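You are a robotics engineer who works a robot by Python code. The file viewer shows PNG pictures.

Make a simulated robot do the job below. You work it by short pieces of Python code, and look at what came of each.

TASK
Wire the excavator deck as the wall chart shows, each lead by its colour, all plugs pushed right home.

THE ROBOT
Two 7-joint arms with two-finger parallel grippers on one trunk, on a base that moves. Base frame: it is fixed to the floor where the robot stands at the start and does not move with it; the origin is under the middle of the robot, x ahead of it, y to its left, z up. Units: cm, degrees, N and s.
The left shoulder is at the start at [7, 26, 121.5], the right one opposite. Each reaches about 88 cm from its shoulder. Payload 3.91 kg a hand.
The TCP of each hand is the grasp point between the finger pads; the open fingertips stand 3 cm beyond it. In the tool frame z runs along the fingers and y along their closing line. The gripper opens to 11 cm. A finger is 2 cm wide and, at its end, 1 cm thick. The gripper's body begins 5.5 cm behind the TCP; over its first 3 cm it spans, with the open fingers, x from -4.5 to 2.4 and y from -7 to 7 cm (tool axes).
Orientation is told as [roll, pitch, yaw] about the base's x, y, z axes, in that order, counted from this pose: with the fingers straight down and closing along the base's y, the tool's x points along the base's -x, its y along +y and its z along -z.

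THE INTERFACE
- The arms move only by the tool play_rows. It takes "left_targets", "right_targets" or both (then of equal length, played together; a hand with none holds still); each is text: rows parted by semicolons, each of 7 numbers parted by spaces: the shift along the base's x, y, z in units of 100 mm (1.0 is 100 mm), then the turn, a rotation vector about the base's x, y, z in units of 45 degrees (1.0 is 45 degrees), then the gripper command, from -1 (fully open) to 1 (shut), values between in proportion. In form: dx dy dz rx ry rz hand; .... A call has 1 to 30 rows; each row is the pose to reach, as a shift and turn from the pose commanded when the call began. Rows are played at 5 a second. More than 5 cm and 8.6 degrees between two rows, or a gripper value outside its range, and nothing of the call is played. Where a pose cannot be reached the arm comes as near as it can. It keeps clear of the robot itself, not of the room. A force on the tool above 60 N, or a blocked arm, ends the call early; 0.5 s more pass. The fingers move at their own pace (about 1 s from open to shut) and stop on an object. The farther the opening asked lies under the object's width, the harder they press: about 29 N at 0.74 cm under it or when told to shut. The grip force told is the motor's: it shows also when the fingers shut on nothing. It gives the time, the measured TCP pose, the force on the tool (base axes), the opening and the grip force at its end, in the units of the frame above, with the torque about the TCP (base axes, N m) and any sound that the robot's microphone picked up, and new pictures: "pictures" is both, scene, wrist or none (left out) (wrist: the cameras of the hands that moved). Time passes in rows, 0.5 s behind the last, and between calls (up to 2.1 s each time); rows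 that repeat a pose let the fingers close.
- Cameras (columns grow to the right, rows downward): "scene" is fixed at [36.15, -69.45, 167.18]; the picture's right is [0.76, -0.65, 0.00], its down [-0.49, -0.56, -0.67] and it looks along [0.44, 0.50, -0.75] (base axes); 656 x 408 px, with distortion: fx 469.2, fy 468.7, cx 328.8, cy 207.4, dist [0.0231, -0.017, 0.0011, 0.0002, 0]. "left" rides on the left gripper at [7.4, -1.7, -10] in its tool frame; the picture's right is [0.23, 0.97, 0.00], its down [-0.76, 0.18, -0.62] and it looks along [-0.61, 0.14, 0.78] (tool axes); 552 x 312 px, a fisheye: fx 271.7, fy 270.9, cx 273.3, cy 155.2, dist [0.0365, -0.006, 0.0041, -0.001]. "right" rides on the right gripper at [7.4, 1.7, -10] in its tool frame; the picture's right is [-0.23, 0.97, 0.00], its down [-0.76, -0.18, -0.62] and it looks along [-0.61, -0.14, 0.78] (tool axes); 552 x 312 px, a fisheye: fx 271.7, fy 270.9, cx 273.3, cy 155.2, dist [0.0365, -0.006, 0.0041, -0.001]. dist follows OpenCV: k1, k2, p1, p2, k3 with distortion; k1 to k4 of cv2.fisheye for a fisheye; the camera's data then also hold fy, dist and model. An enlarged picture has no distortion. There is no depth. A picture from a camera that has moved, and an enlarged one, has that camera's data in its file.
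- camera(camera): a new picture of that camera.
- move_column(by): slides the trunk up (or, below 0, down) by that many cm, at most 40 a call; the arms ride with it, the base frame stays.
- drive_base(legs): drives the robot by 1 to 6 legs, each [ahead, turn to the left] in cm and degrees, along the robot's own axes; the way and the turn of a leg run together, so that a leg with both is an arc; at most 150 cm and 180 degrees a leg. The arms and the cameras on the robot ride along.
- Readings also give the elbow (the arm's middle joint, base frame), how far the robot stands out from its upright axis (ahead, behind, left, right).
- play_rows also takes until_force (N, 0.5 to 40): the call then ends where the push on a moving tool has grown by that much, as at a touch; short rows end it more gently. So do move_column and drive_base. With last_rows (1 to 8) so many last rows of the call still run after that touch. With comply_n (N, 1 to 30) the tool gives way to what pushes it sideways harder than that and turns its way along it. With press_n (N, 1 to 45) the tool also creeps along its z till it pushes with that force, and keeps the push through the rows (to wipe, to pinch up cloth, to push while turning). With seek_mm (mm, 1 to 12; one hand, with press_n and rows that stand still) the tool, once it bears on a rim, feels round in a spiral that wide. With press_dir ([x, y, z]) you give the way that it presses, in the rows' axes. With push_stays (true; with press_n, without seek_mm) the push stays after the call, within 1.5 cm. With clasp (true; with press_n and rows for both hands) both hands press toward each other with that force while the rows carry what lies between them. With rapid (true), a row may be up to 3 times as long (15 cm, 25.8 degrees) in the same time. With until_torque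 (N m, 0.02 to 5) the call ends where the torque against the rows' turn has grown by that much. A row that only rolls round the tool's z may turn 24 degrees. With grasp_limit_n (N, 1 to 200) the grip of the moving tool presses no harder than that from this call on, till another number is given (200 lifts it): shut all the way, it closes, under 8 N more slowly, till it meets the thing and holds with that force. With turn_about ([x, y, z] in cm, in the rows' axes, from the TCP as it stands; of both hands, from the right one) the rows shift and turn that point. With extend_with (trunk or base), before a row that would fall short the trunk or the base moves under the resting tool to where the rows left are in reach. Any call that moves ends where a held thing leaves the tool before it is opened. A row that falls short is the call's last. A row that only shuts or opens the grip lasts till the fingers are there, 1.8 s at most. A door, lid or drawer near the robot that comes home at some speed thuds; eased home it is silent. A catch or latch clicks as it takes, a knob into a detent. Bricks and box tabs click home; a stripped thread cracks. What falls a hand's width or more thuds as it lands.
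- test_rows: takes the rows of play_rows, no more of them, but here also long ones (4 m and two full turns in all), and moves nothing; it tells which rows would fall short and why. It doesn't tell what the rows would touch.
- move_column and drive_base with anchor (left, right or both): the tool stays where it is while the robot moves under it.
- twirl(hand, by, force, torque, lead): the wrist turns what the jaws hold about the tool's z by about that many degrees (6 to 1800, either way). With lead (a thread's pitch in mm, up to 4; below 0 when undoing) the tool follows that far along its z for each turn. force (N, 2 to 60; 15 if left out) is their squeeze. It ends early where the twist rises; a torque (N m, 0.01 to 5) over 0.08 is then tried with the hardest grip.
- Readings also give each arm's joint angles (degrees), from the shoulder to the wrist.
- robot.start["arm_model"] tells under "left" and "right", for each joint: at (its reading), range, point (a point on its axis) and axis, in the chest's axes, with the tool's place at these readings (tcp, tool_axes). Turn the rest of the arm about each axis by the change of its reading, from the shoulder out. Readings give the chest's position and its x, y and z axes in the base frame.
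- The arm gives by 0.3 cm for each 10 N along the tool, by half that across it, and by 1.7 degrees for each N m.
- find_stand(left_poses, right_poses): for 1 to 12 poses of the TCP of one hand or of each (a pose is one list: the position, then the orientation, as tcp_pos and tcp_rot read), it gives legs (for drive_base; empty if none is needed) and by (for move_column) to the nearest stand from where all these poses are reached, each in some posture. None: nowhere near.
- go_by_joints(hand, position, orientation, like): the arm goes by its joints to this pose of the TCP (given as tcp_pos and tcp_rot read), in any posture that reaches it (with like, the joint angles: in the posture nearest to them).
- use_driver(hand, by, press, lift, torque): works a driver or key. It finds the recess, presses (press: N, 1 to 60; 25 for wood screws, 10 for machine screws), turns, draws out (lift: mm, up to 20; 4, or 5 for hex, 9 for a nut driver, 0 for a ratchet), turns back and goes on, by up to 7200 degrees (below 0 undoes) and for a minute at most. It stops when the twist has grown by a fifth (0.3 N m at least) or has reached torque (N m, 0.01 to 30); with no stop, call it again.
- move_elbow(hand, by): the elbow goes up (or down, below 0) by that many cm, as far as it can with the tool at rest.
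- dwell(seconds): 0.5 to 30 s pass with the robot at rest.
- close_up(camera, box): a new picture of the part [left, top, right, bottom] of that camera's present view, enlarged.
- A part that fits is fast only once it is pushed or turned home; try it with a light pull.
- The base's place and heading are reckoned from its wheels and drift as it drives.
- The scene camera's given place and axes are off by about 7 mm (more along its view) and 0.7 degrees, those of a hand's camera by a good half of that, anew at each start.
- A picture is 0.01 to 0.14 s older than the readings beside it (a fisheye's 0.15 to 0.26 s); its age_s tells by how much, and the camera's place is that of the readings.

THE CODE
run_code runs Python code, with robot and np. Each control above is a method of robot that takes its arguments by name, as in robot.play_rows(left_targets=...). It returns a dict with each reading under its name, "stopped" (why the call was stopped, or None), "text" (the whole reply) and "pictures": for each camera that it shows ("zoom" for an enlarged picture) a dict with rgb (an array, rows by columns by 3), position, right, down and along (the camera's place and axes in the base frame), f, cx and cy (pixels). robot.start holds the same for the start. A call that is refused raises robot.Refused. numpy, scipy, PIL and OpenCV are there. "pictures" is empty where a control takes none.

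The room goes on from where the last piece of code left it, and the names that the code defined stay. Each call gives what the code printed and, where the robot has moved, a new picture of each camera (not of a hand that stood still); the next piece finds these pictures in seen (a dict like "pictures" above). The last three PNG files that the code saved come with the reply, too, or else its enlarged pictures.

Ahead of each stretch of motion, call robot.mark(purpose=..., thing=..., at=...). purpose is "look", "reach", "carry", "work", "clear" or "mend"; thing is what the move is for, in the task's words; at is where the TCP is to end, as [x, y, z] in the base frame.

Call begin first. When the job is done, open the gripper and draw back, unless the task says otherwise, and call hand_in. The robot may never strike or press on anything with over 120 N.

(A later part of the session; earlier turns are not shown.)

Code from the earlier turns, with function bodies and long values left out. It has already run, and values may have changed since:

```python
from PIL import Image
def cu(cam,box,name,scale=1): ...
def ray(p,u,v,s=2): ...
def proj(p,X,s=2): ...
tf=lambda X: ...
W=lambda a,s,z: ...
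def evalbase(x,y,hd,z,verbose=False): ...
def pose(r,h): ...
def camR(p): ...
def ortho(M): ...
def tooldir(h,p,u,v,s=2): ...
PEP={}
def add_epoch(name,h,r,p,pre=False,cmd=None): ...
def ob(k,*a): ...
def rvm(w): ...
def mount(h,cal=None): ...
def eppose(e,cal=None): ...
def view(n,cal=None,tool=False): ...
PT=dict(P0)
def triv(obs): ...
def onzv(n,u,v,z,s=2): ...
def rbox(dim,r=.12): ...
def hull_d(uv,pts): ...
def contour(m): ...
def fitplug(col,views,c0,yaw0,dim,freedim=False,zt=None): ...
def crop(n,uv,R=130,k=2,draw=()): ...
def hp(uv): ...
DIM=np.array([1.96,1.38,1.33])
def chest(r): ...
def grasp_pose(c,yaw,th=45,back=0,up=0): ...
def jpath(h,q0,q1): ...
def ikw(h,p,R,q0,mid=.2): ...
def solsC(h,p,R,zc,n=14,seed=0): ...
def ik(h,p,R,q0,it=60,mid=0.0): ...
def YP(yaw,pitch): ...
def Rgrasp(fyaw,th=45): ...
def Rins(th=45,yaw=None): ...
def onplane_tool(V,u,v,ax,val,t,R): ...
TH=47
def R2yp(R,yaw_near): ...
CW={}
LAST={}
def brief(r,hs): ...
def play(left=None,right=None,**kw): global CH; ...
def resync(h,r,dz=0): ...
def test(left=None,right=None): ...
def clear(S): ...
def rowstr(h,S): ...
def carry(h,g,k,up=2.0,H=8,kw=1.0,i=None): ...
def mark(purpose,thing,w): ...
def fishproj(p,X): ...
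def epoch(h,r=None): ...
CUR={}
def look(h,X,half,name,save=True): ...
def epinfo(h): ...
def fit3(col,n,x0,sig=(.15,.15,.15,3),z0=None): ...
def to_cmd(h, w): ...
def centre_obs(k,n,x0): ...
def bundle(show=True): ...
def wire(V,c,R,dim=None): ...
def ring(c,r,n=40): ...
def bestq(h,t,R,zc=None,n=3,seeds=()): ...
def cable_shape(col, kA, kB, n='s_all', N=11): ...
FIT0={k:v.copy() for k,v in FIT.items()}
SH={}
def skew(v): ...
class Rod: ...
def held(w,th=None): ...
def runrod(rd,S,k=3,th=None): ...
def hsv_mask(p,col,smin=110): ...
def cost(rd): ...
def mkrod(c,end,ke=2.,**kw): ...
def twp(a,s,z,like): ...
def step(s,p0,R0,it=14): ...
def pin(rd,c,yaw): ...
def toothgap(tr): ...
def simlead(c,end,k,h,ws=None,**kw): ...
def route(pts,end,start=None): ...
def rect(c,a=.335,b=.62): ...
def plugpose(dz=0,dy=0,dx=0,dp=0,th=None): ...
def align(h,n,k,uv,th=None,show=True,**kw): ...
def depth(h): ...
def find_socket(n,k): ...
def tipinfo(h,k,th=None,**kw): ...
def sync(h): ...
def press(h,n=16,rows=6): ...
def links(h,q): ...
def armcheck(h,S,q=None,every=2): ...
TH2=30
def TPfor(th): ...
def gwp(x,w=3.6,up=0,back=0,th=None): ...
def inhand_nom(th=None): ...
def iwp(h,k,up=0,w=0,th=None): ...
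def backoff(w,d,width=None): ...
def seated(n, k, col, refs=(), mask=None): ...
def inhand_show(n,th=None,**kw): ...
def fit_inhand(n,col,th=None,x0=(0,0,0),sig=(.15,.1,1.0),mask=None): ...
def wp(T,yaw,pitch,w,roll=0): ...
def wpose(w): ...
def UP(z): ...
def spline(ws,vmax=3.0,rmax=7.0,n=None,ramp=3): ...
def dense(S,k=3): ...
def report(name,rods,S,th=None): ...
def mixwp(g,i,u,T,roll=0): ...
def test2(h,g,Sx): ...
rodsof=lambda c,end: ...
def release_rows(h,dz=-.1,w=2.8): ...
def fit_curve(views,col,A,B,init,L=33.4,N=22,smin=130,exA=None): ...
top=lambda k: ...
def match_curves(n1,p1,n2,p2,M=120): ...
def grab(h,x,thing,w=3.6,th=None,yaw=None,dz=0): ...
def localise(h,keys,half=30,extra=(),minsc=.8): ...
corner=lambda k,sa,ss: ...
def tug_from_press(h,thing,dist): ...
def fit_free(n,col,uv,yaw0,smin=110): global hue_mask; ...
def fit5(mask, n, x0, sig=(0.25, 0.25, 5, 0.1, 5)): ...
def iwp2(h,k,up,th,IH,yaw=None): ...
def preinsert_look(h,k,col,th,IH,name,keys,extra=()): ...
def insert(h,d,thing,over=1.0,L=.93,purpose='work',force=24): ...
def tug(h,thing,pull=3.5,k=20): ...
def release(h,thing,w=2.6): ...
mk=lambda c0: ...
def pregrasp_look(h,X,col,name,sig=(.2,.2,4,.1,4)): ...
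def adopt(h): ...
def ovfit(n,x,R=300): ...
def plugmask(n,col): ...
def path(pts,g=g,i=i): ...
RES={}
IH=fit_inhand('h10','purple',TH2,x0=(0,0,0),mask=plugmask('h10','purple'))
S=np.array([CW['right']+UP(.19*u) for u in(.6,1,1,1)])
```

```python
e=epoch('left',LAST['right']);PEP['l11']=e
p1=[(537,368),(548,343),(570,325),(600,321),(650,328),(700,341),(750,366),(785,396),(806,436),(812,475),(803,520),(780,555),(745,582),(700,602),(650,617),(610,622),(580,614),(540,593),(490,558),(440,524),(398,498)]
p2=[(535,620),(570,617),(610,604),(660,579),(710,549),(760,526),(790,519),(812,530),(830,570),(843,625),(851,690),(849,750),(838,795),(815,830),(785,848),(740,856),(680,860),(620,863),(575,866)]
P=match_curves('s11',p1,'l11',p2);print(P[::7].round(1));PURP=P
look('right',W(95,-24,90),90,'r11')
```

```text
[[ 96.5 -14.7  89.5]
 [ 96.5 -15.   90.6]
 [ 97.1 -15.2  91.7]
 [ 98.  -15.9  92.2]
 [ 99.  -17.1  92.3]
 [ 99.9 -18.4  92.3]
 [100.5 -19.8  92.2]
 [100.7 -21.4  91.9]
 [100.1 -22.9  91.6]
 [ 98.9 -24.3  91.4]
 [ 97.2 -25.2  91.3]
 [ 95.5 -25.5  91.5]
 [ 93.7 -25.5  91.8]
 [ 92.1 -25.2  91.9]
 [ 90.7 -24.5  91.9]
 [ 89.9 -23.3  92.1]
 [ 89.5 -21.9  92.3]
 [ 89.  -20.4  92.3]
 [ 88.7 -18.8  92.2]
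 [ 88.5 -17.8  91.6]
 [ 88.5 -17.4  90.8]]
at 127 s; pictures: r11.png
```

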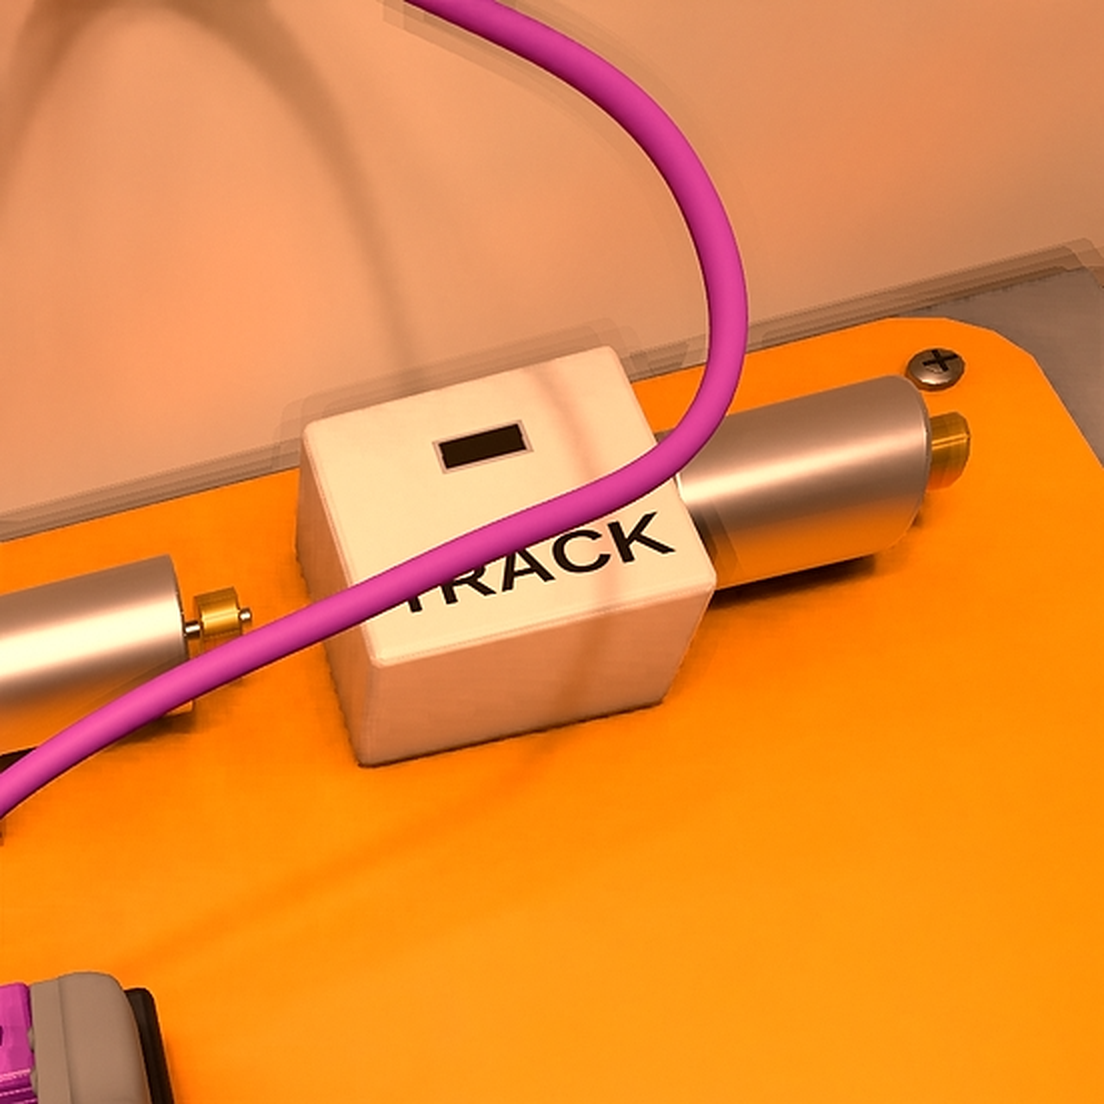

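```python
cu('left',[472,130,552,260],'l12',2);PEP['l12']=CUR['left'][0]
cu('scene',[400,200,560,400],'s12',2)
for pt in [(1276,445)]:
    o,dv=ray(view('s11'),*pt)
    for z in(85,90,95,100,105,110,115):print(z,tf(o+dv*(z-o[2])/dv[2]).round(1))
print(triv([('s11',1276,445),('l11',740,1085)]),tf(triv([('s11',1276,445),('l11',740,1085)])[0]))
```

```text
l12 708.0 -621.6 104.0 (552, 552, 3)
s12 969.0 17.1 15.3 (412, 656, 3)
85 [117.8 -27.2  85. ]
90 [113.5 -29.3  90. ]
95 [109.2 -31.4  95. ]
100 [104.9 -33.6 100. ]
105 [100.6 -35.7 105. ]
110 [ 96.3 -37.8 110. ]
115 [ 91.9 -39.9 115. ]
(array([ 84.55, -46.62,  97.07]), array([12.87, 12.87])) [ 91.37 -31.2   97.07]
at 127 s; pictures: l12.png, s12.png
```

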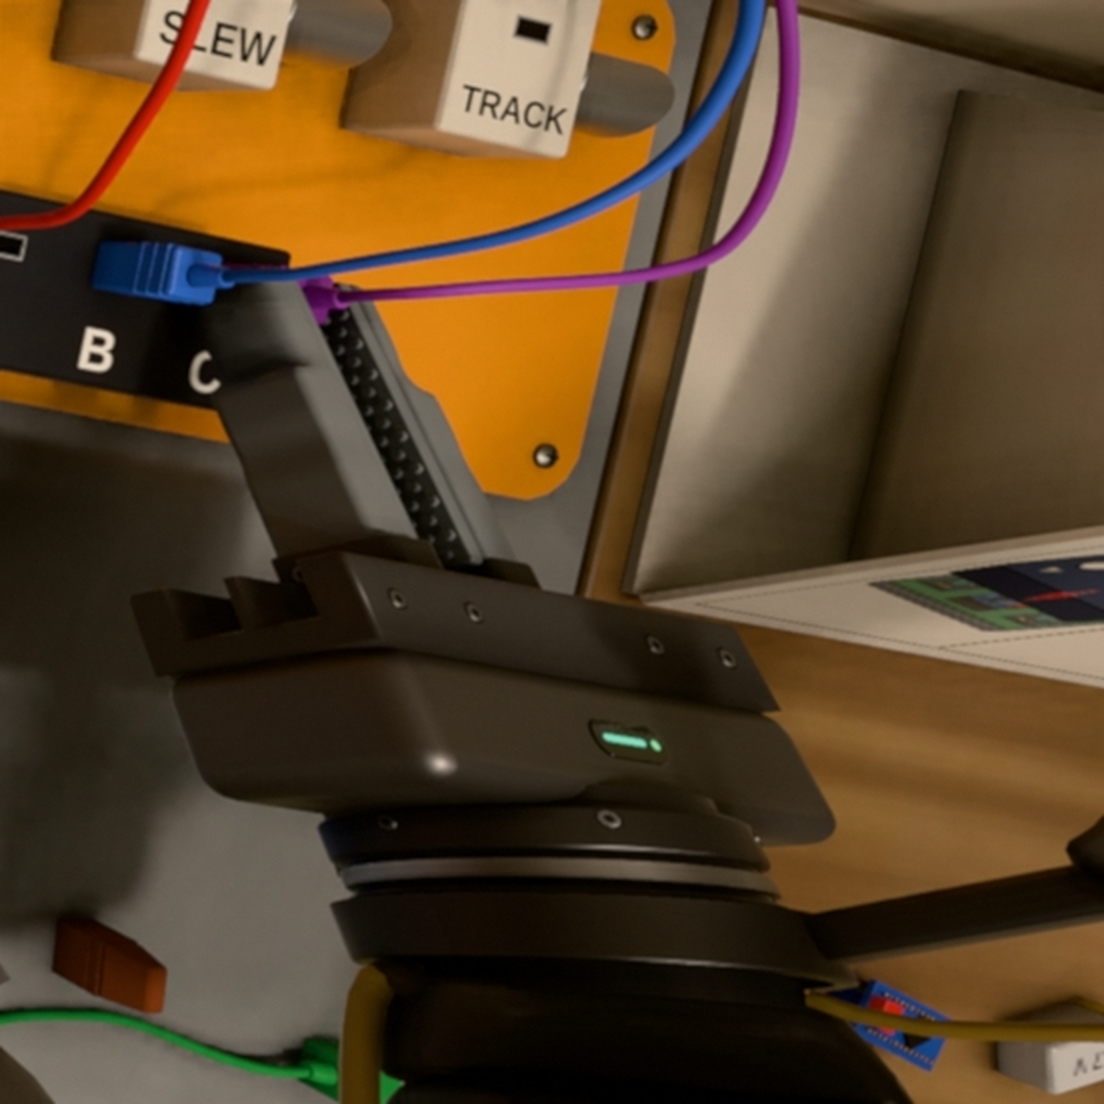

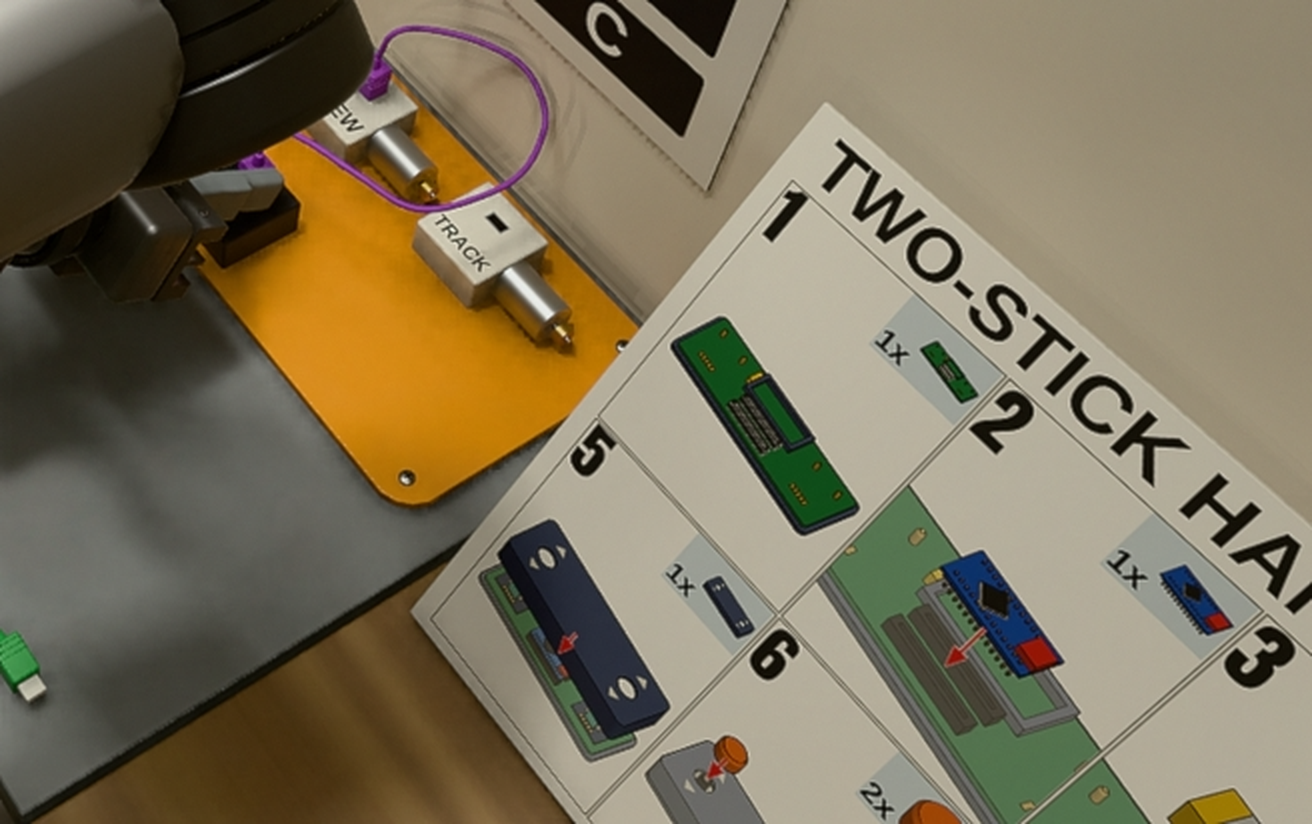

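```python
X_,e_=triv([('s12',412,612),('l12',640,597)]);print('poster bottom-left',tf(X_),e_)
rods=rodsof('green','L')
Xg=np.array(FIT0['gL'][:3]);g=gwp(Xg,w=0);IH0=dict(dx=0,dz=0,dp=0);i=iwp2('right','TRACK',3.2,TH,IH0);ih=i-UP(3.2)
def path(pts,g,i):
    return spline([g,g+UP(5)]+[mixwp(g,i,u,T,-10*4*u*(1-u)) for u,T in pts]+[i],vmax=2.6,rmax=6.8)
PG={'A':[(.2,(65,0,100)),(.5,(70,-18,113)),(.8,(86,-28,104)),(.95,(94,-30,92)),(1,(96.2,-29.5,89.8))],
    'B':[(.2,(65,-2,102)),(.5,(67,-22,116)),(.8,(84,-30,106)),(.95,(94,-30,92)),(1,(96.2,-29.5,89.8))],
    'C':[(.2,(66,0,102)),(.5,(75,-16,114)),(.8,(88,-28,104)),(.95,(94,-30,92)),(1,(96.2,-29.5,89.8))]}
for k,p in PG.items():
    Sx=path(p,g,i);print(k,len(Sx));RES[k]=report(k,rods,np.vstack([g,Sx,spline([i,ih],vmax=1)]))
```

```text
poster bottom-left [ 80.98 -37.98  84.41] [0.01 0.01]
axis [-0.  0. -1.] finger corner above the rim at home 0.25
A 32
   A free [ 70.2 -31.3  84.6] yaw 172 roll 1 tooth gap [21.0, -0.6] min a 63.9 min s -36.1
   A free [ 72.2 -31.8  84.6] yaw 164 roll 1 tooth gap [21.0, -0.7] min a 63.6 min s -37.0
   A free [ 73.  -31.3  84.6] yaw 164 roll 1 tooth gap [21.0, -0.4] min a 63.8 min s -37.4
   A free [ 68.1 -31.5  84.6] yaw 183 roll 1 tooth gap [21.0, -0.3] min a 63.9 min s -35.0
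   A free [ 70.4 -32.   84.6] yaw 174 roll 1 tooth gap [21.0, -0.5] min a 63.8 min s -36.4
   A free [ 67.8 -31.4  84.6] yaw 188 roll 1 tooth gap [21.0, -0.4] min a 63.9 min s -34.8
B 34
   B free [ 70.5 -32.7  84.6] yaw 175 roll 1 tooth gap [21.0, -0.3] min a 63.9 min s -37.1
   B free [ 75.  -31.2  84.6] yaw 157 roll 1 tooth gap [21.0, -0.3] min a 63.6 min s -37.8
   B free [ 73.  -32.2  84.6] yaw 167 roll 1 tooth gap [21.0, -0.2] min a 63.7 min s -37.9
   B free [ 70.3 -33.3  84.6] yaw 180 roll -88 tooth gap [21.0, -0.1] min a 63.9 min s -37.3
   B free [ 73.1 -32.   84.6] yaw 165 roll 1 tooth gap [21.0, -0.2] min a 63.8 min s -37.8
   B free [ 70.1 -31.4  84.6] yaw 175 roll 1 tooth gap [21.0, -0.0] min a 63.9 min s -36.9
C 32
   C free [ 73.  -28.6  84.6] yaw 153 roll 0 tooth gap [21.0, -0.6] min a 63.9 min s -36.6
   C free [ 77.3 -27.3  84.6] yaw 140 roll 1 tooth gap [21.0, -0.6] min a 63.7 min s -37.1
   C free [ 75.5 -28.4  84.6] yaw 144 roll 1 tooth gap [21.0, -0.4] min a 63.8 min s -37.5
   C free [ 70.5 -29.8  84.6] yaw 166 roll 1 tooth gap [21.0, -0.3] min a 63.9 min s -35.8
   C free [ 72.9 -29.5  84.6] yaw 157 roll 1 tooth gap [21.0, -0.2] min a 63.9 min s -36.8
   C free [ 70.  -29.6  84.6] yaw 170 roll 1 tooth gap [21.0, -0.4] min a 63.9 min s -35.4
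at 127 s; pictures: none, as the robot has not moved
```

```python
rodsR=rodsof('green','R')
XR=np.array(FIT0['gR'][:3])
def path2(pts,g,i,rl=0):
    return spline([g,g+UP(5)]+[mixwp(g,i,u,T,rl*4*u*(1-u)) for u,T in pts]+[i],vmax=2.6,rmax=6.8)
for th in(30,47):
    g=gwp(XR,w=0,th=th);g[3]+=360;i=iwp2('right','A',3.2,th,IH0);ih=i-UP(3.2)
    for k,p in {'A':[(.2,(66,-28,99)),(.6,(76,-18,106)),(.95,(84,-10,97))],'B':[(.2,(66,-30,99)),(.6,(78,-22,103)),(.95,(84,-11,97))]}.items():
        Sx=path2(p,g,i);print(th,k,len(Sx));RES[(th,k)]=report(k,rodsR,np.vstack([g,Sx,spline([i,ih],vmax=1)]),th=th)
    print(robot.test_rows(right_targets=rowstr('right',np.array([CW['right']+UP(8),g+UP(8),g])))['text'])
    g2=g.copy();g2[3]-=360
    print(robot.test_rows(left_targets=rowstr('left',np.array([g2+UP(15),g2+UP(8),g2])))['text'])
```

```text
axis [-0. -0. -1.] finger corner above the rim at home 0.25
30 A 25
   A free [66.5 -0.2 84.6] yaw 194 roll 0 tooth gap [15.2, 1.1] min a 63.8 min s -28.7
   A free [67.1 -1.4 84.6] yaw 198 roll -1 tooth gap [15.7, 1.0] min a 63.6 min s -28.7
   A free [66.9  0.8 84.6] yaw 189 roll -1 tooth gap [14.9, 1.0] min a 63.7 min s -28.7
   A free [66.3  1.5 84.6] yaw 186 roll 0 tooth gap [14.7, 1.1] min a 63.8 min s -28.7
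   A free [66.8  0.2 84.6] yaw 192 roll 0 tooth gap [15.0, 1.0] min a 63.7 min s -28.7
   A free [65.7  1.2 84.6] yaw 179 roll 0 tooth gap [15.9, 1.1] min a 63.8 min s -28.7
30 B 25
   B free [66.6 -2.3 84.6] yaw 201 roll 0 tooth gap [16.0, 1.1] min a 63.9 min s -28.7
   B free [67.  -3.9 84.6] yaw 206 roll -1 tooth gap [16.6, 1.0] min a 63.7 min s -28.7
   B free [67.  -1.3 84.6] yaw 196 roll 0 tooth gap [15.8, 1.0] min a 63.8 min s -28.7
   B free [66.4 -0.5 84.6] yaw 194 roll 0 tooth gap [15.5, 1.2] min a 63.9 min s -28.7
   B free [66.8 -2.  84.6] yaw 200 roll 0 tooth gap [15.9, 1.0] min a 63.8 min s -28.7
   B free [65.7 -1.  84.6] yaw 186 roll 0 tooth gap [16.7, 1.0] min a 63.8 min s -28.7
every row is in reach
left hand would fall short: row 1, 2, 3 (row 1: the arm would meet the other arm; short by 23.5 cm and 42.0 degrees; the last pose is in reach with the trunk moved by 20.0 cm; with extend_with the robot looks for a place from which the rows are in reach)
axis [-0.  0. -1.] finger corner above the rim at home 0.25
47 A 25
   A free [66.6 -0.  84.6] yaw 194 roll 0 tooth gap [15.1, 1.1] min a 63.8 min s -28.7
   A free [67.4 -1.6 84.6] yaw 199 roll -1 tooth gap [15.7, 1.0] min a 63.6 min s -28.7
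   A free [67.1  0.8 84.6] yaw 189 roll 0 tooth gap [14.8, 1.0] min a 63.6 min s -28.7
   A free [66.3  1.7 84.6] yaw 186 roll 0 tooth gap [14.6, 1.1] min a 63.8 min s -28.7
   A free [66.9  0.3 84.6] yaw 193 roll 0 tooth gap [14.9, 1.0] min a 63.7 min s -28.7
   A free [65.8  1.4 84.6] yaw 178 roll 0 tooth gap [15.8, 1.1] min a 63.8 min s -28.7
47 B 25
   B free [66.7 -2.2 84.6] yaw 202 roll 0 tooth gap [15.9, 1.0] min a 63.9 min s -28.7
   B free [67.2 -3.8 84.6] yaw 206 roll -1 tooth gap [16.5, 1.0] min a 63.7 min s -28.7
   B free [67.  -1.2 84.6] yaw 195 roll 0 tooth gap [15.8, 1.0] min a 63.8 min s -28.7
   B free [66.4 -0.5 84.6] yaw 193 roll 0 tooth gap [15.4, 1.2] min a 63.9 min s -28.7
   B free [66.9 -1.9 84.6] yaw 200 roll 0 tooth gap [15.8, 1.0] min a 63.8 min s -28.7
   B free [65.8 -0.9 84.6] yaw 186 roll 0 tooth gap [16.7, 1.0] min a 63.9 min s -28.7
every row is in reach
left hand would fall short: row 1, 2, 3 (row 1: the arm would meet the other arm; short by 22.6 cm and 44.0 degrees; the last pose is in reach with the trunk moved by 10.0 cm; with extend_with the robot looks for a place from which the rows are in reach)
at 127 s; pictures: scene
```

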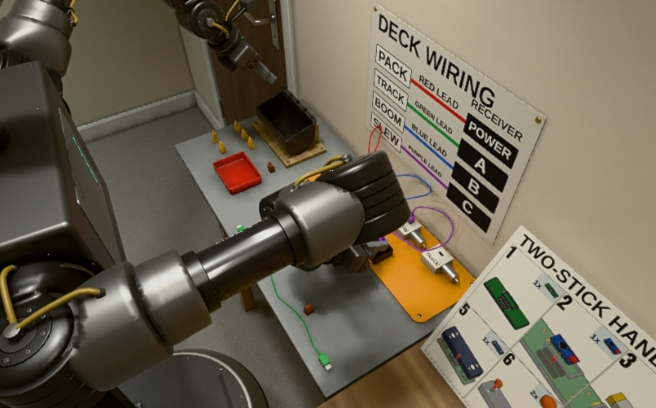

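```python
cu('scene',[290,330,360,390],'s13',2)
X=fit_free('s13','green',(640,400),-100);X[2]+=360
c0=CW['right'].copy();c0[5]=2.6
g1=gwp(X,w=3.2,up=3,th=TH2)
mid=mixwp(c0,g1,.45,(72,-24,99));mid[5]=3.2
S=spline([c0,backoff(c0,6,2.6)+UP(2),mid,g1+UP(5),g1]);print(len(S));test(right=S);q=armcheck('right',S)
g=gwp(X,w=0,th=TH2);i=iwp2('right','A',3.2,TH2,IH0)
Sx=path2([(.2,(66,-28,99)),(.6,(76,-18,106)),(.95,(84,-10,97))],g,i);armcheck('right',np.vstack([g,Sx]),q=q)
test(right=np.vstack([S[2::3],g,Sx[1::2],i-UP(3.5)]))
```

```text
s13 3244.4 354.0 -846.9 (412, 656, 3)
[ 58.45 -41.53 -99.91] [ 64.78 -30.73   0.  ] yaw -89.89155710163587
23
every row is in reach
  T [ 87.  -16.7  88.8] [169.  60.   3.  -1.] hand a<87.6 s -23.7..-9.7 z>87.9 arm a<79.3 z>92.6 [  95.   -0. -131.  112.  -77.  -66.   32.] 0.0
  T [ 84.3 -17.2  91.2] [172.  57.   3.  -0.] hand a<85.0 s -24.6..-10.4 z>90.3 arm a<79.1 z>95.6 [  99.   -1. -132.  121.  -83.  -64.   41.] 0.0
  T [ 80.3 -18.8  93.9] [181.  48.   3.  -0.] hand a<81.4 s -27.8..-12.9 z>93.1 arm a<77.0 z>100.4 [ 104.   16. -123.  133.  -65.  -56.    8.] 0.0
  T [ 77.5 -20.4  95.2] [191.  38.   3.  -0.] hand a<79.1 s -30.4..-15.1 z>94.5 arm a<73.4 z>103.6 [ 105.   29. -115.  136.  -58.  -40.  -17.] 0.0
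  T [ 75.2 -22.   95.8] [201.  28.   3.  -0.] hand a<78.8 s -32.2..-17.0 z>95.3 arm a<72.9 z>105.8 [ 107.   35. -111.  135.  -58.  -22.  -31.] 0.0
  T [ 73.1 -23.6  96. ] [211.  19.   3.  -0.] hand a<79.1 s -33.0..-17.8 z>95.6 arm a<73.6 z>107.1 [ 110.   36. -111.  132.  -60.   -8.  -42.] 0.0
  T [ 71.3 -25.   95.8] [220.   9.   3.  -0.] hand a<78.7 s -32.9..-17.1 z>95.6 arm a<74.6 z>107.6 [ 111.   33. -112.  129.  -64.    2.  -51.] 0.0
  T [ 69.5 -26.5  95.2] [230.  -1.   3.  -0.] hand a<77.5 s -31.9..-16.1 z>95.2 arm a<75.2 z>107.2 [ 112.   28. -114.  128.  -69.    8.  -59.] 0.0
  T [ 67.9 -27.9  94.2] [240. -10.   3.  -0.] hand a<76.0 s -31.1..-15.3 z>94.1 arm a<74.7 z>106.0 [ 113.   22. -117.  127.  -73.   11.  -64.] 0.0
  T [ 66.3 -29.2  92.6] [250. -20.   3.  -0.] hand a<74.4 s -30.7..-14.8 z>92.3 arm a<75.9 z>103.6 [ 112.   14. -122.  129.  -74.    9.  -67.] 0.0
  T [ 65.  -30.4  89.7] [258. -28.   3.  -0.] hand a<72.2 s -31.3..-14.9 z>89.2 arm a<77.7 z>99.7 [ 109.    5. -129.  130.  -76.    4.  -66.] 0.0
  T [ 64.8 -30.6  87.6] [260. -30.   3.   0.] hand a<71.8 s -31.5..-14.9 z>87.1 arm a<78.4 z>97.4 [ 106.    2. -131.  129.  -76.    1.  -66.] 0.0
axis [-0. -0. -1.] finger corner above the rim at home 0.25
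  T [ 64.8 -30.6  84.6] [260. -30.   0.   0.] hand a<71.8 s -31.5..-14.9 z>84.1 arm a<78.9 z>94.4 [ 101.    1. -133.  126.  -75.   -2.  -66.] 0.0
  T [ 64.8 -30.5  86.5] [260. -30.   0.   0.] hand a<71.9 s -31.4..-14.9 z>86.0 arm a<78.6 z>96.3 [ 104.    2. -132.  128.  -75.    0.  -66.] 0.0
  T [ 65.2 -29.9  90.8] [256. -26.   0.   0.] hand a<72.7 s -31.0..-14.7 z>90.3 arm a<77.1 z>101.2 [ 111.    7. -128.  130.  -73.    6.  -66.] 0.0
  T [ 66.3 -28.4  95.3] [247. -17.   0.   0.] hand a<74.4 s -30.4..-14.4 z>95.0 arm a<74.3 z>106.6 [ 118.   15. -123.  130.  -70.   14.  -65.] 0.0
  T [ 67.9 -26.4  98.7] [238.  -8.   0.   0.] hand a<75.9 s -30.1..-14.3 z>98.6 arm a<74.5 z>110.6 [ 122.   22. -119.  129.  -67.   17.  -61.] 0.0
  T [ 70.  -24.1 101.1] [228.   2.   0.   0.] hand a<77.9 s -30.1..-14.2 z>101.1 arm a<75.2 z>113.1 [ 123.   26. -115.  127.  -64.   17.  -54.] 0.0
  T [ 72.4 -21.6 102.5] [219.  11.   0.   0.] hand a<79.6 s -29.8..-14.1 z>102.3 arm a<75.1 z>114.2 [ 122.   29. -112.  127.  -61.   11.  -45.] 0.0
  T [ 74.9 -19.1 102.8] [210.  21.   0.   0.] hand a<80.4 s -28.7..-13.7 z>102.5 arm a<74.9 z>113.8 [ 120.   29. -110.  129.  -58.    1.  -34.] 0.0
  T [ 77.4 -16.6 102.2] [200.  30.   0.   0.] hand a<80.6 s -26.8..-11.6 z>101.7 arm a<74.8 z>112.0 [ 117.   25. -109.  131.  -58.  -14.  -21.] 0.0
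  T [ 79.9 -14.2 100.6] [191.  39.   0.   0.] hand a<81.5 s -24.2..-8.9 z>99.9 arm a<74.8 z>108.8 [ 113.   18. -112.  131.  -61.  -31.   -6.] 0.0
  T [ 82.7 -11.8  97.9] [181.  49.   0.   0.] hand a<83.8 s -20.9..-5.9 z>97.2 arm a<77.4 z>104.3 [ 110.    5. -118.  126.  -69.  -46.   16.] 0.0
  T [ 85.5 -10.1  94.3] [174.  56.   0.   0.] hand a<86.2 s -17.8..-3.5 z>93.5 arm a<78.3 z>99.0 [ 104.   -8. -126.  116.  -78.  -53.   35.] 0.0
  T [87.2 -9.6 91.8] [170.  60.   0.   0.] hand a<87.8 s -16.6..-2.6 z>91.0 arm a<78.4 z>95.7 [ 100.  -12. -129.  108.  -80.  -56.   39.] 0.0
  T [87.6 -9.5 91.3] [170.  60.   0.   0.] hand a<88.1 s -16.5..-2.5 z>90.4 arm a<78.4 z>95.0 [  99.  -12. -130.  107.  -80.  -57.   38.] 0.0
every row is in reach
at 127 s; pictures: scene, s13.png, ov.png
```

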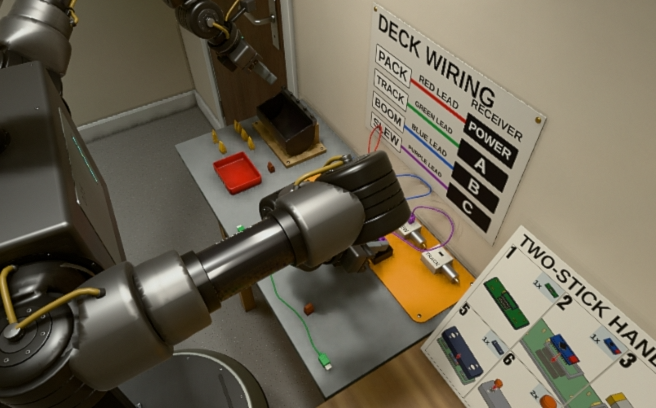

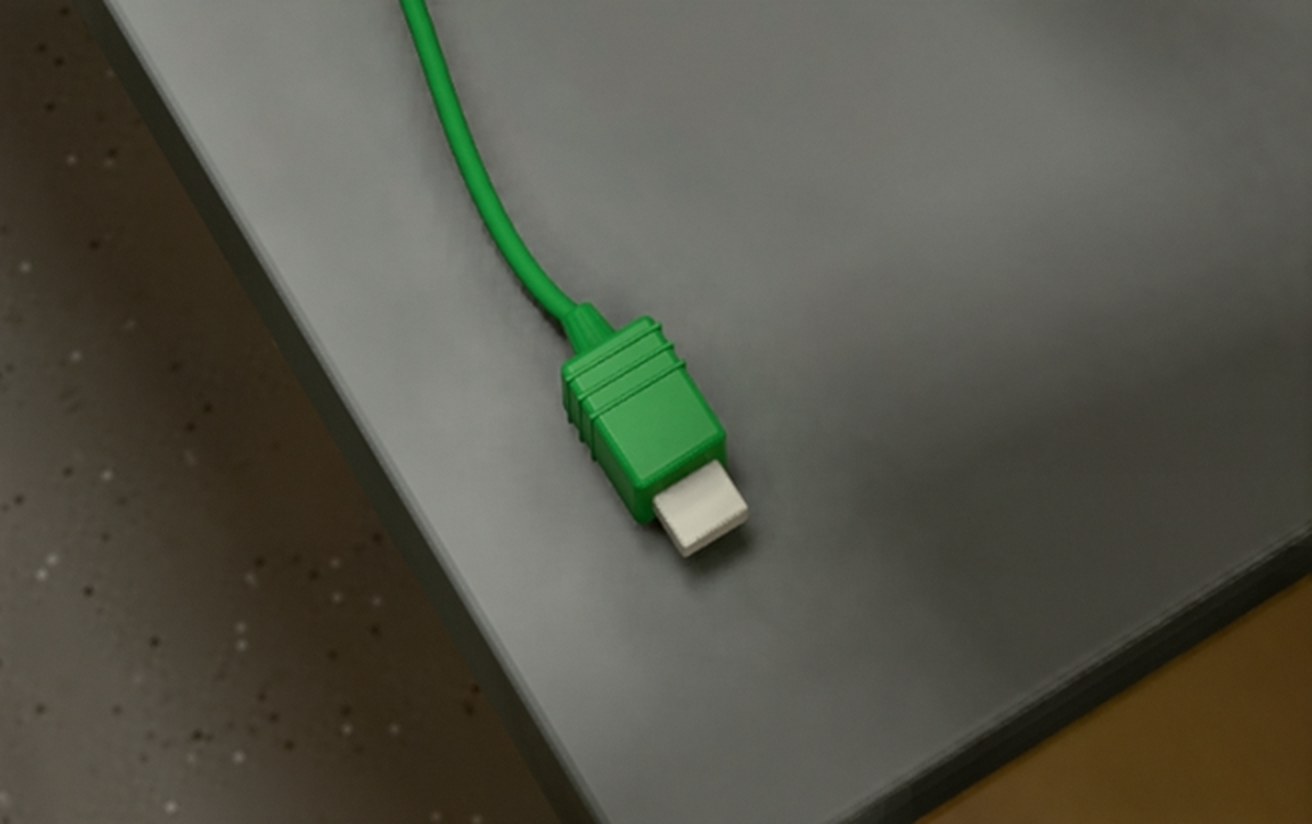

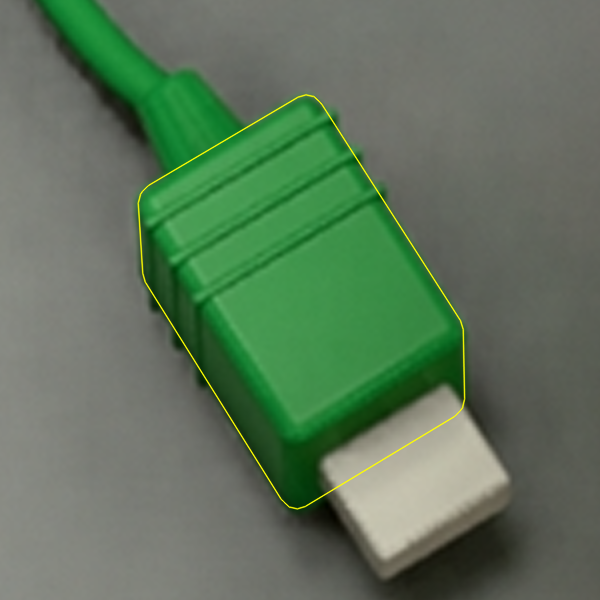

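```python
r=release('right','purple plug in C',w=2.4)
c0=CW['right'].copy()
S=spline([c0,backoff(c0,6,2.4)+UP(2),mid,g1+UP(5),g1])
mark('reach','green lead, right plug',g1);r=play(right=S)
x5=pregrasp_look('right',X,'green','g11')
```

```text
t 127.8 stopped: None chest [28.09, -8.16, 120.94]
right T [ 83.44 -31.57  88.32] Ttab [ 87.66 -16.58  88.32] err [0.2  0.18 0.11] rot err [-0.27 -0.04 -0.07] F [-1.8, 0.2, 0.2] M [0.01, 0.01, -0.01] w 2.39 0.1 q [  96.   -2. -134.  111.  -72.  -66.   30.] elb [ 72. -30. 123.]
  > right joints allow a turn about the tool's z of: [360.0, -210.0]
t 132.8 stopped: None chest [28.13, -8.23, 120.84]
right T [ 58.75 -41.13  87.65] Ttab [ 65.01 -30.29  87.65] err [0.28 0.26 0.07] rot err [0.14 0.24 0.46] F [-0.7, -0.4, 0.2] M [-0.02, 0.02, -0.01] w 3.08 0.1 q [ 108.    1. -133.  129.  -73.    2.  -66.] elb [ 71. -31. 130.]
  > right joints allow a turn about the tool's z of: [230.0, -100.0]
[ 58.43 -41.23 260.44  83.8    1.26] [-0.02  0.3   0.35 -0.14]
at 133 s; pictures: scene, right, ov.png
```

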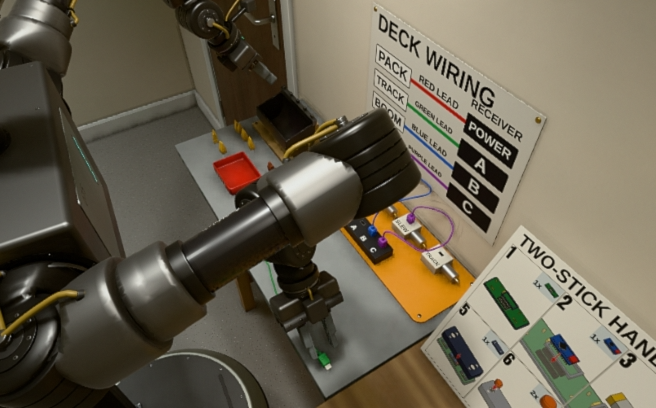

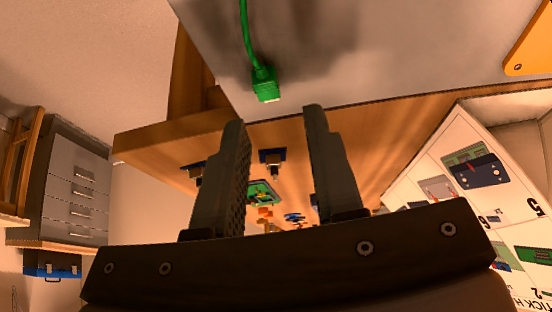

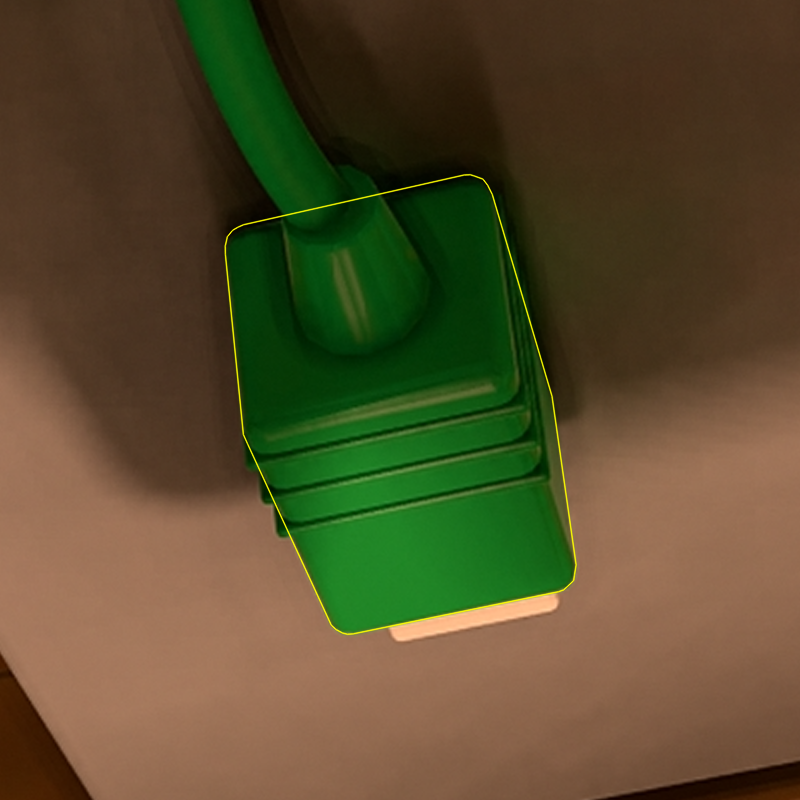

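```python
x=x5[:4].copy();x[3]+=.04
r=grab('right',x,'green lead, right plug',w=3.08,th=TH2)
e=epoch('right');t,R=eppose(e);look('right',t+3*R[:,2],50,'h11',False)
IH=fit_inhand('h11','green',TH2,x0=(0,0,0),mask=plugmask('h11','green'));inhand_show('h11',th=TH2,**IH)
adopt('right');g=CW['right'].copy();i=iwp2('right','A',3.2,TH2,IH);ih=i-UP(3.2)
for k,p in {'A':[(.15,(65.5,-28,99)),(.55,(75,-18,106)),(.95,(83.5,-9.8,96))],'B':[(.15,(65.5,-27,99)),(.5,(73,-17,108)),(.95,(83.5,-9.8,96))],'C':[(.2,(66,-29,98)),(.6,(77,-19,103)),(.95,(83.5,-9.8,95))]}.items():
    Sx=path2(p,g,i);print(k,len(Sx));RES[k]=report(k,rodsR,np.vstack([g,Sx,spline([i,ih],vmax=1)]),th=TH2)
```

```text
t 135.2 stopped: None chest [28.08, -8.22, 120.84]
right T [ 58.37 -41.06  84.65] Ttab [ 64.62 -30.29  84.65] err [-0.08  0.04  0.17] rot err [-0.3   0.05 -0.04] F [-0.8, 1.6, 3.0] M [0.01, 0.11, -0.07] w 1.3 29.1 q [ 103.   -0. -135.  126.  -73.   -2.  -66.] elb [ 71. -30. 127.]
  > left_mean force: [-0.29, 0.11, 0.16]
  > right_mean force: [-2.13, 0.79, 4.01]
  > right joints allow a turn about the tool's z of: [230.0, -100.0]
in hand dx,dz,dp [ 0.09  0.16 -0.56]
axis [-0. -0. -1.] finger corner above the rim at home 0.33
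A 25
   A free [65.9  0.7 84.6] yaw 189 roll 0 tooth gap [15.2, 1.3] min a 63.7 min s -28.5
   A free [66.2 -0.5 84.6] yaw 193 roll -1 tooth gap [15.7, 1.2] min a 63.6 min s -28.5
   A free [66.2  1.7 84.6] yaw 184 roll -1 tooth gap [14.8, 1.2] min a 63.7 min s -28.5
   A free [65.8  2.3 84.6] yaw 182 roll 0 tooth gap [14.6, 1.3] min a 63.7 min s -28.5
   A free [66.1  1.1 84.6] yaw 188 roll 0 tooth gap [15.0, 1.2] min a 63.7 min s -28.5
   A free [65.4  1.8 84.6] yaw 176 roll 0 tooth gap [15.9, 1.2] min a 63.5 min s -28.5
B 26
   B free [66.   1.5 84.6] yaw 187 roll 0 tooth gap [14.8, 1.3] min a 63.7 min s -28.5
   B free [66.3  0.2 84.6] yaw 191 roll -1 tooth gap [15.4, 1.2] min a 63.5 min s -28.5
   B free [66.3  2.4 84.6] yaw 182 roll -1 tooth gap [14.5, 1.2] min a 63.7 min s -28.5
   B free [65.8  3.  84.6] yaw 180 roll 0 tooth gap [14.3, 1.3] min a 63.7 min s -28.5
   B free [66.2  1.9 84.6] yaw 185 roll 0 tooth gap [14.6, 1.2] min a 63.7 min s -28.5
   B free [65.5  2.6 84.6] yaw 173 roll 0 tooth gap [15.5, 1.2] min a 63.5 min s -28.5
C 24
   C free [65.6  0.2 84.6] yaw 190 roll 0 tooth gap [15.5, 1.1] min a 63.7 min s -28.5
   C free [65.7 -1.2 84.6] yaw 194 roll -1 tooth gap [16.2, 1.1] min a 63.5 min s -28.5
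   C free [65.7  1.1 84.6] yaw 185 roll -1 tooth gap [15.3, 1.1] min a 63.6 min s -28.5
   C free [65.5  1.8 84.6] yaw 183 roll 0 tooth gap [15.0, 1.2] min a 63.6 min s -28.5
   C free [65.7  0.6 84.6] yaw 188 roll 0 tooth gap [15.4, 1.1] min a 63.7 min s -28.5
   C free [65.   1.2 84.6] yaw 177 roll 0 tooth gap [16.3, 1.1] min a 63.1 min s -28.5
at 135 s; pictures: scene, right, ih.png
```

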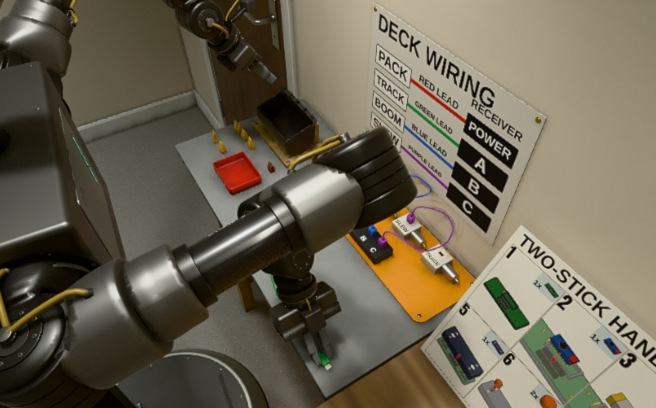

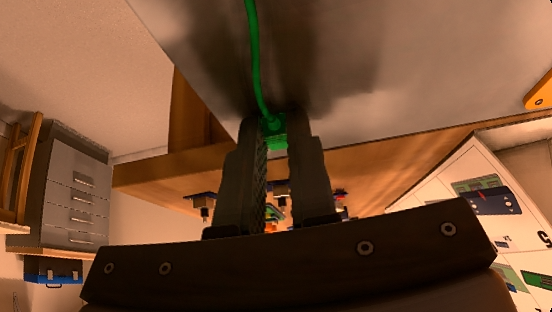

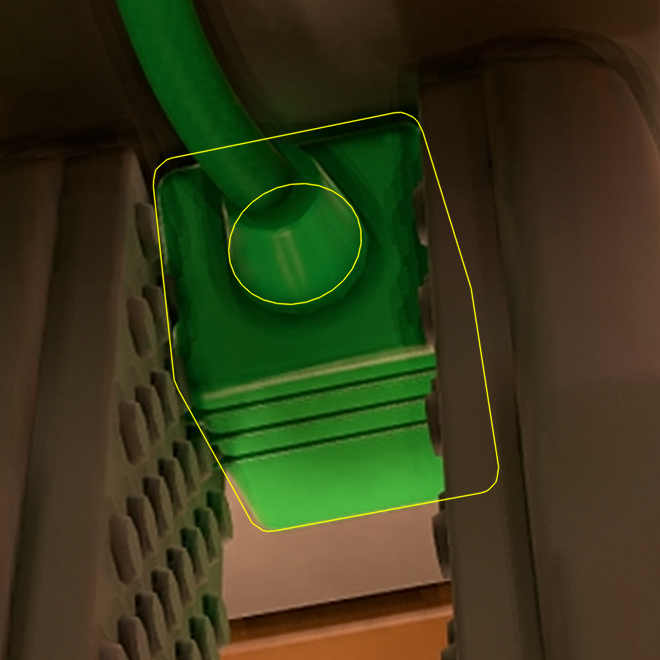

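```python
Sx=path2([(.15,(65.3,-28.5,99.5)),(.55,(75.5,-18.5,106)),(.95,(83.5,-9.8,96))],g,i)
tt=robot.test_rows(right_targets=rowstr('right',Sx))['text'];print(len(Sx),tt);assert 'every row' in tt
mark('carry','green lead, plug to A',i);r=play(right=Sx)
d,I2=preinsert_look('right','A','green',TH2,IH,'p11',['A','TRACK'])
```

```text
25 every row is in reach
t 140.7 stopped: None chest [28.19, -8.24, 120.92]
right T [ 84.75 -24.68  91.32] Ttab [87.76 -9.57 91.32] err [ 0.02 -0.08 -0.06] rot err [-0.12 -0.12 -0.16] F [0.6, -0.8, -0.1] M [0.02, 0.05, 0.02] w 1.3 29.3 q [ 101.  -15. -134.  107.  -78.  -56.   41.] elb [ 71. -21. 126.]
  > right joints allow a turn about the tool's z of: [130.0, -220.0]
  not seen A 0.31
localised by ['TRACK'] shift [ 0.07  0.15 -0.08  0.04  0.    0.04] res(cm) [-0.  0.]
in hand dx,dz,dp [ 0.09  0.18 -0.21]
socket vs map [0. 0. 0.] tip - socket [0.13 0.03 2.08] axis [ 0. -0. -1.] wide [-0. -1.  0.]
at 141 s; pictures: scene, right, p11.png, ov.png
```

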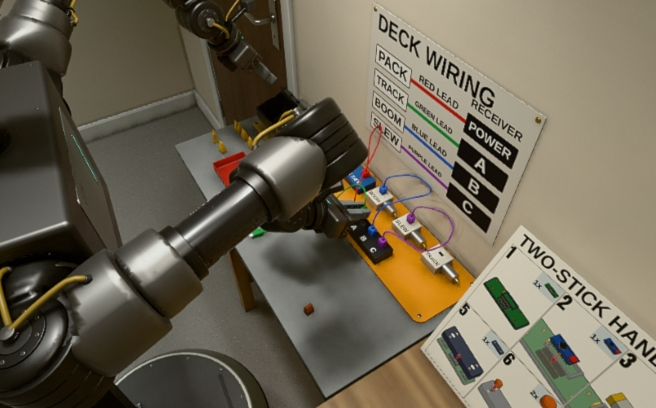

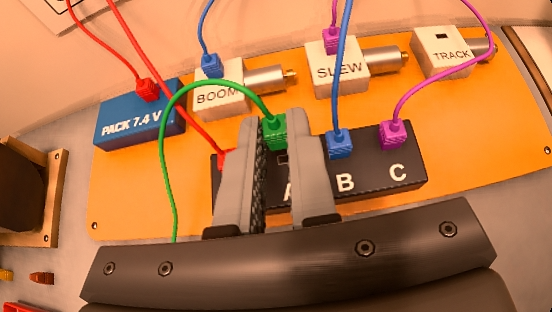

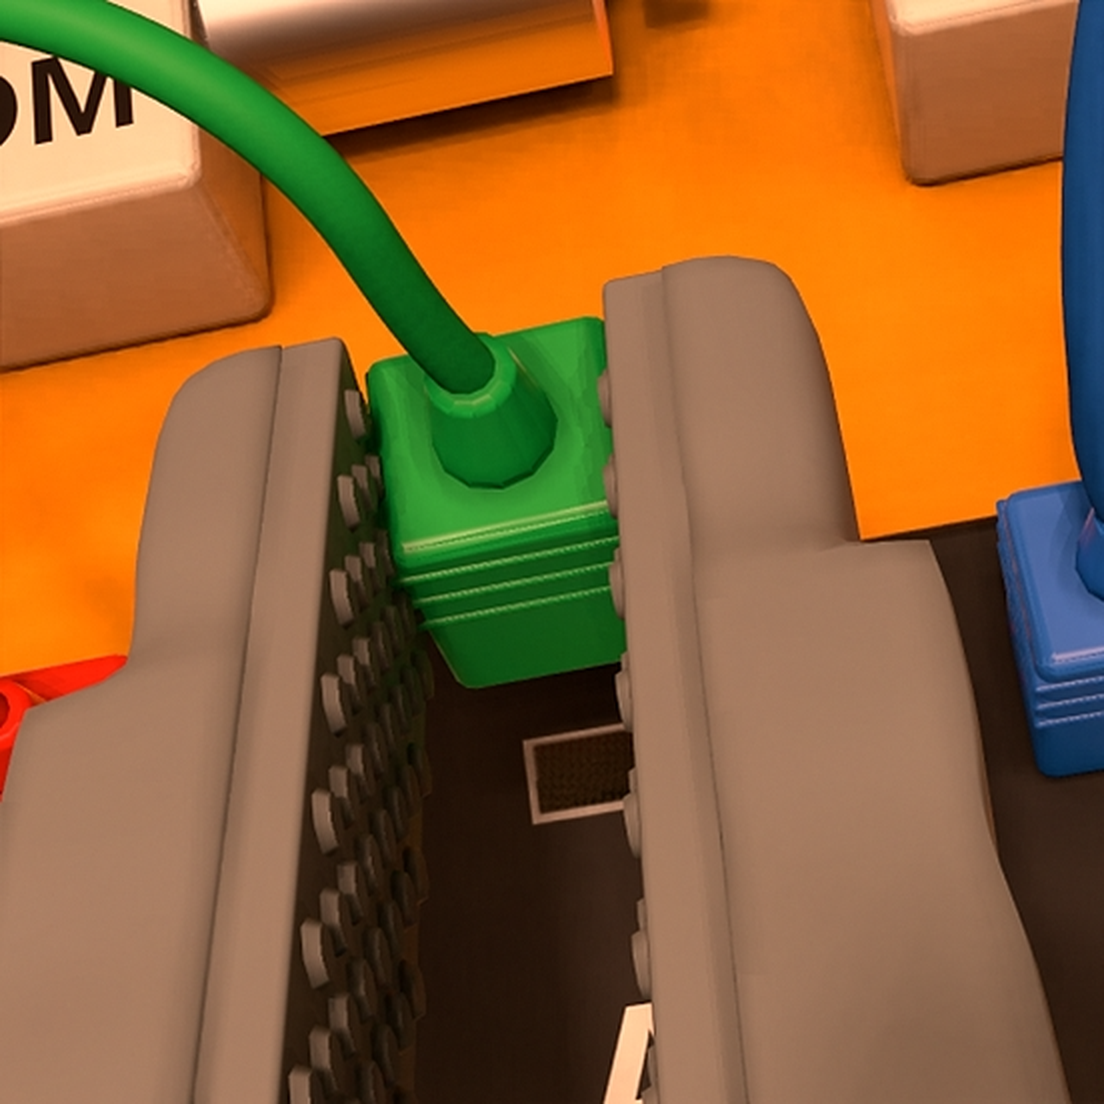

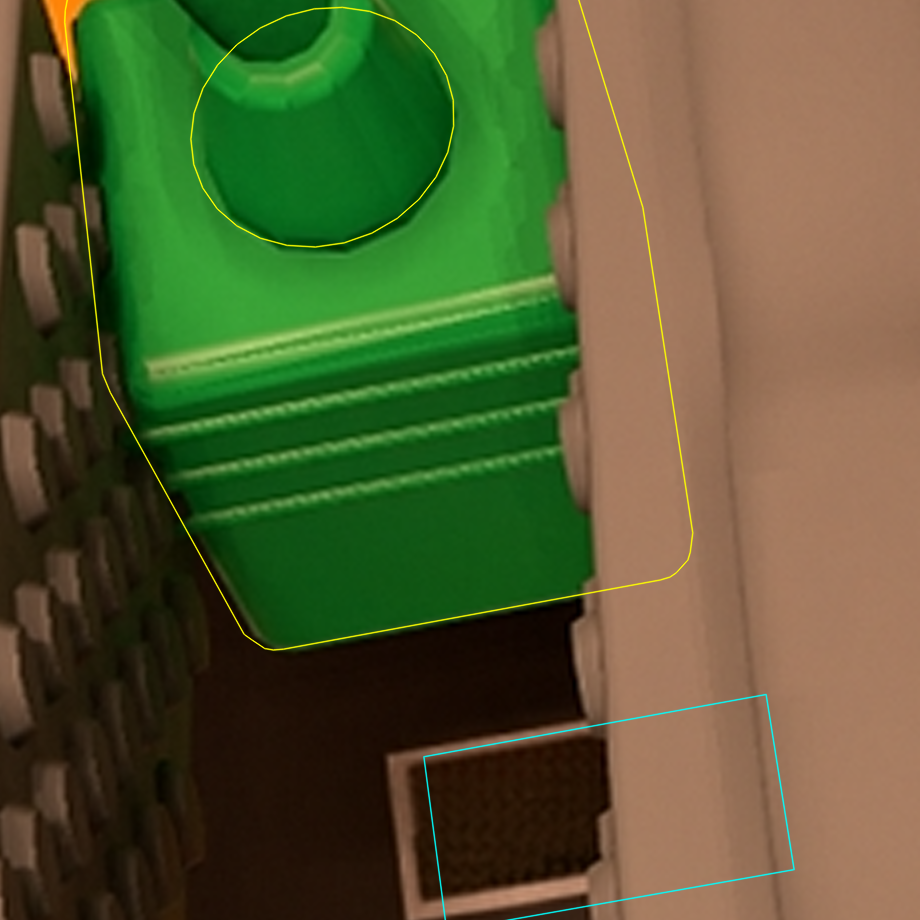

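```python
localise('right',['TRACK'],extra=[('p11',(524,740),corner('A',1,1)),('p11',(533,824),corner('A',-1,1))])
I3=fit_inhand('p11','green',TH2,x0=(.1,.16,0),sig=(.15,.1,3),mask=plugmask('p11','green'))
d=tipinfo('right','A',th=TH2,**IH);d3=tipinfo('right','A',th=TH2,**I3)
epoch('left',LAST['right']);look('left',PT['A']+[0,0,1.5],20,'l13',False)
def blade(h,th,IH):
    c,Rp=plugpose(th=th,**IH);t,R=eppose(CUR[h][0]);B=np.array([[x,y,z] for x in(.98,1.87) for y in(-.52,.52) for z in(-.19,.19)])
    return (B@Rp.T+c)@R.T+t,(rbox(DIM)@Rp.T+c)@R.T+t
bl,bo=blade('right',TH2,IH);V=view('l13')
Image.fromarray(crop('l13',proj(V,PT['A']+[0,0,1.5]),R=450,k=1,draw=[(hp(proj(V,bl)),(255,255,0)),(hp(proj(V,bo)),(255,255,0)),(proj(V,rect(PT['A'])),(0,255,255))])).save('ov.png')
cu('scene',[340,190,400,250],'s14',1);V=view('s14')
Image.fromarray(crop('s14',proj(V,PT['A']+[0,0,1.5]),R=200,k=2,draw=[(hp(proj(V,bl)),(255,255,0)),(hp(proj(V,bo)),(255,255,0)),(proj(V,rect(PT['A'])),(0,255,255))])).save('ov2.png')
```

```text
localised by ['TRACK', 'x', 'x'] shift [ 0.06  0.03 -0.19 -0.03 -0.01  0.29] res(cm) [-0.01 -0.   -0.   -0.01  0.01  0.02]
in hand dx,dz,dp [0.15 0.18 1.31]
tip - socket [ 0.14 -0.08  1.98]  body front above the rim 2.91 axis [ 0. -0. -1.]
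tip - socket [ 0.19 -0.08  1.92]  body front above the rim 2.85 axis [ 0.04 -0.   -1.  ]
s14 3217.9 45.4 119.3 (412, 656, 3)
at 141 s; pictures: ov.png, s14.png, ov2.png
```

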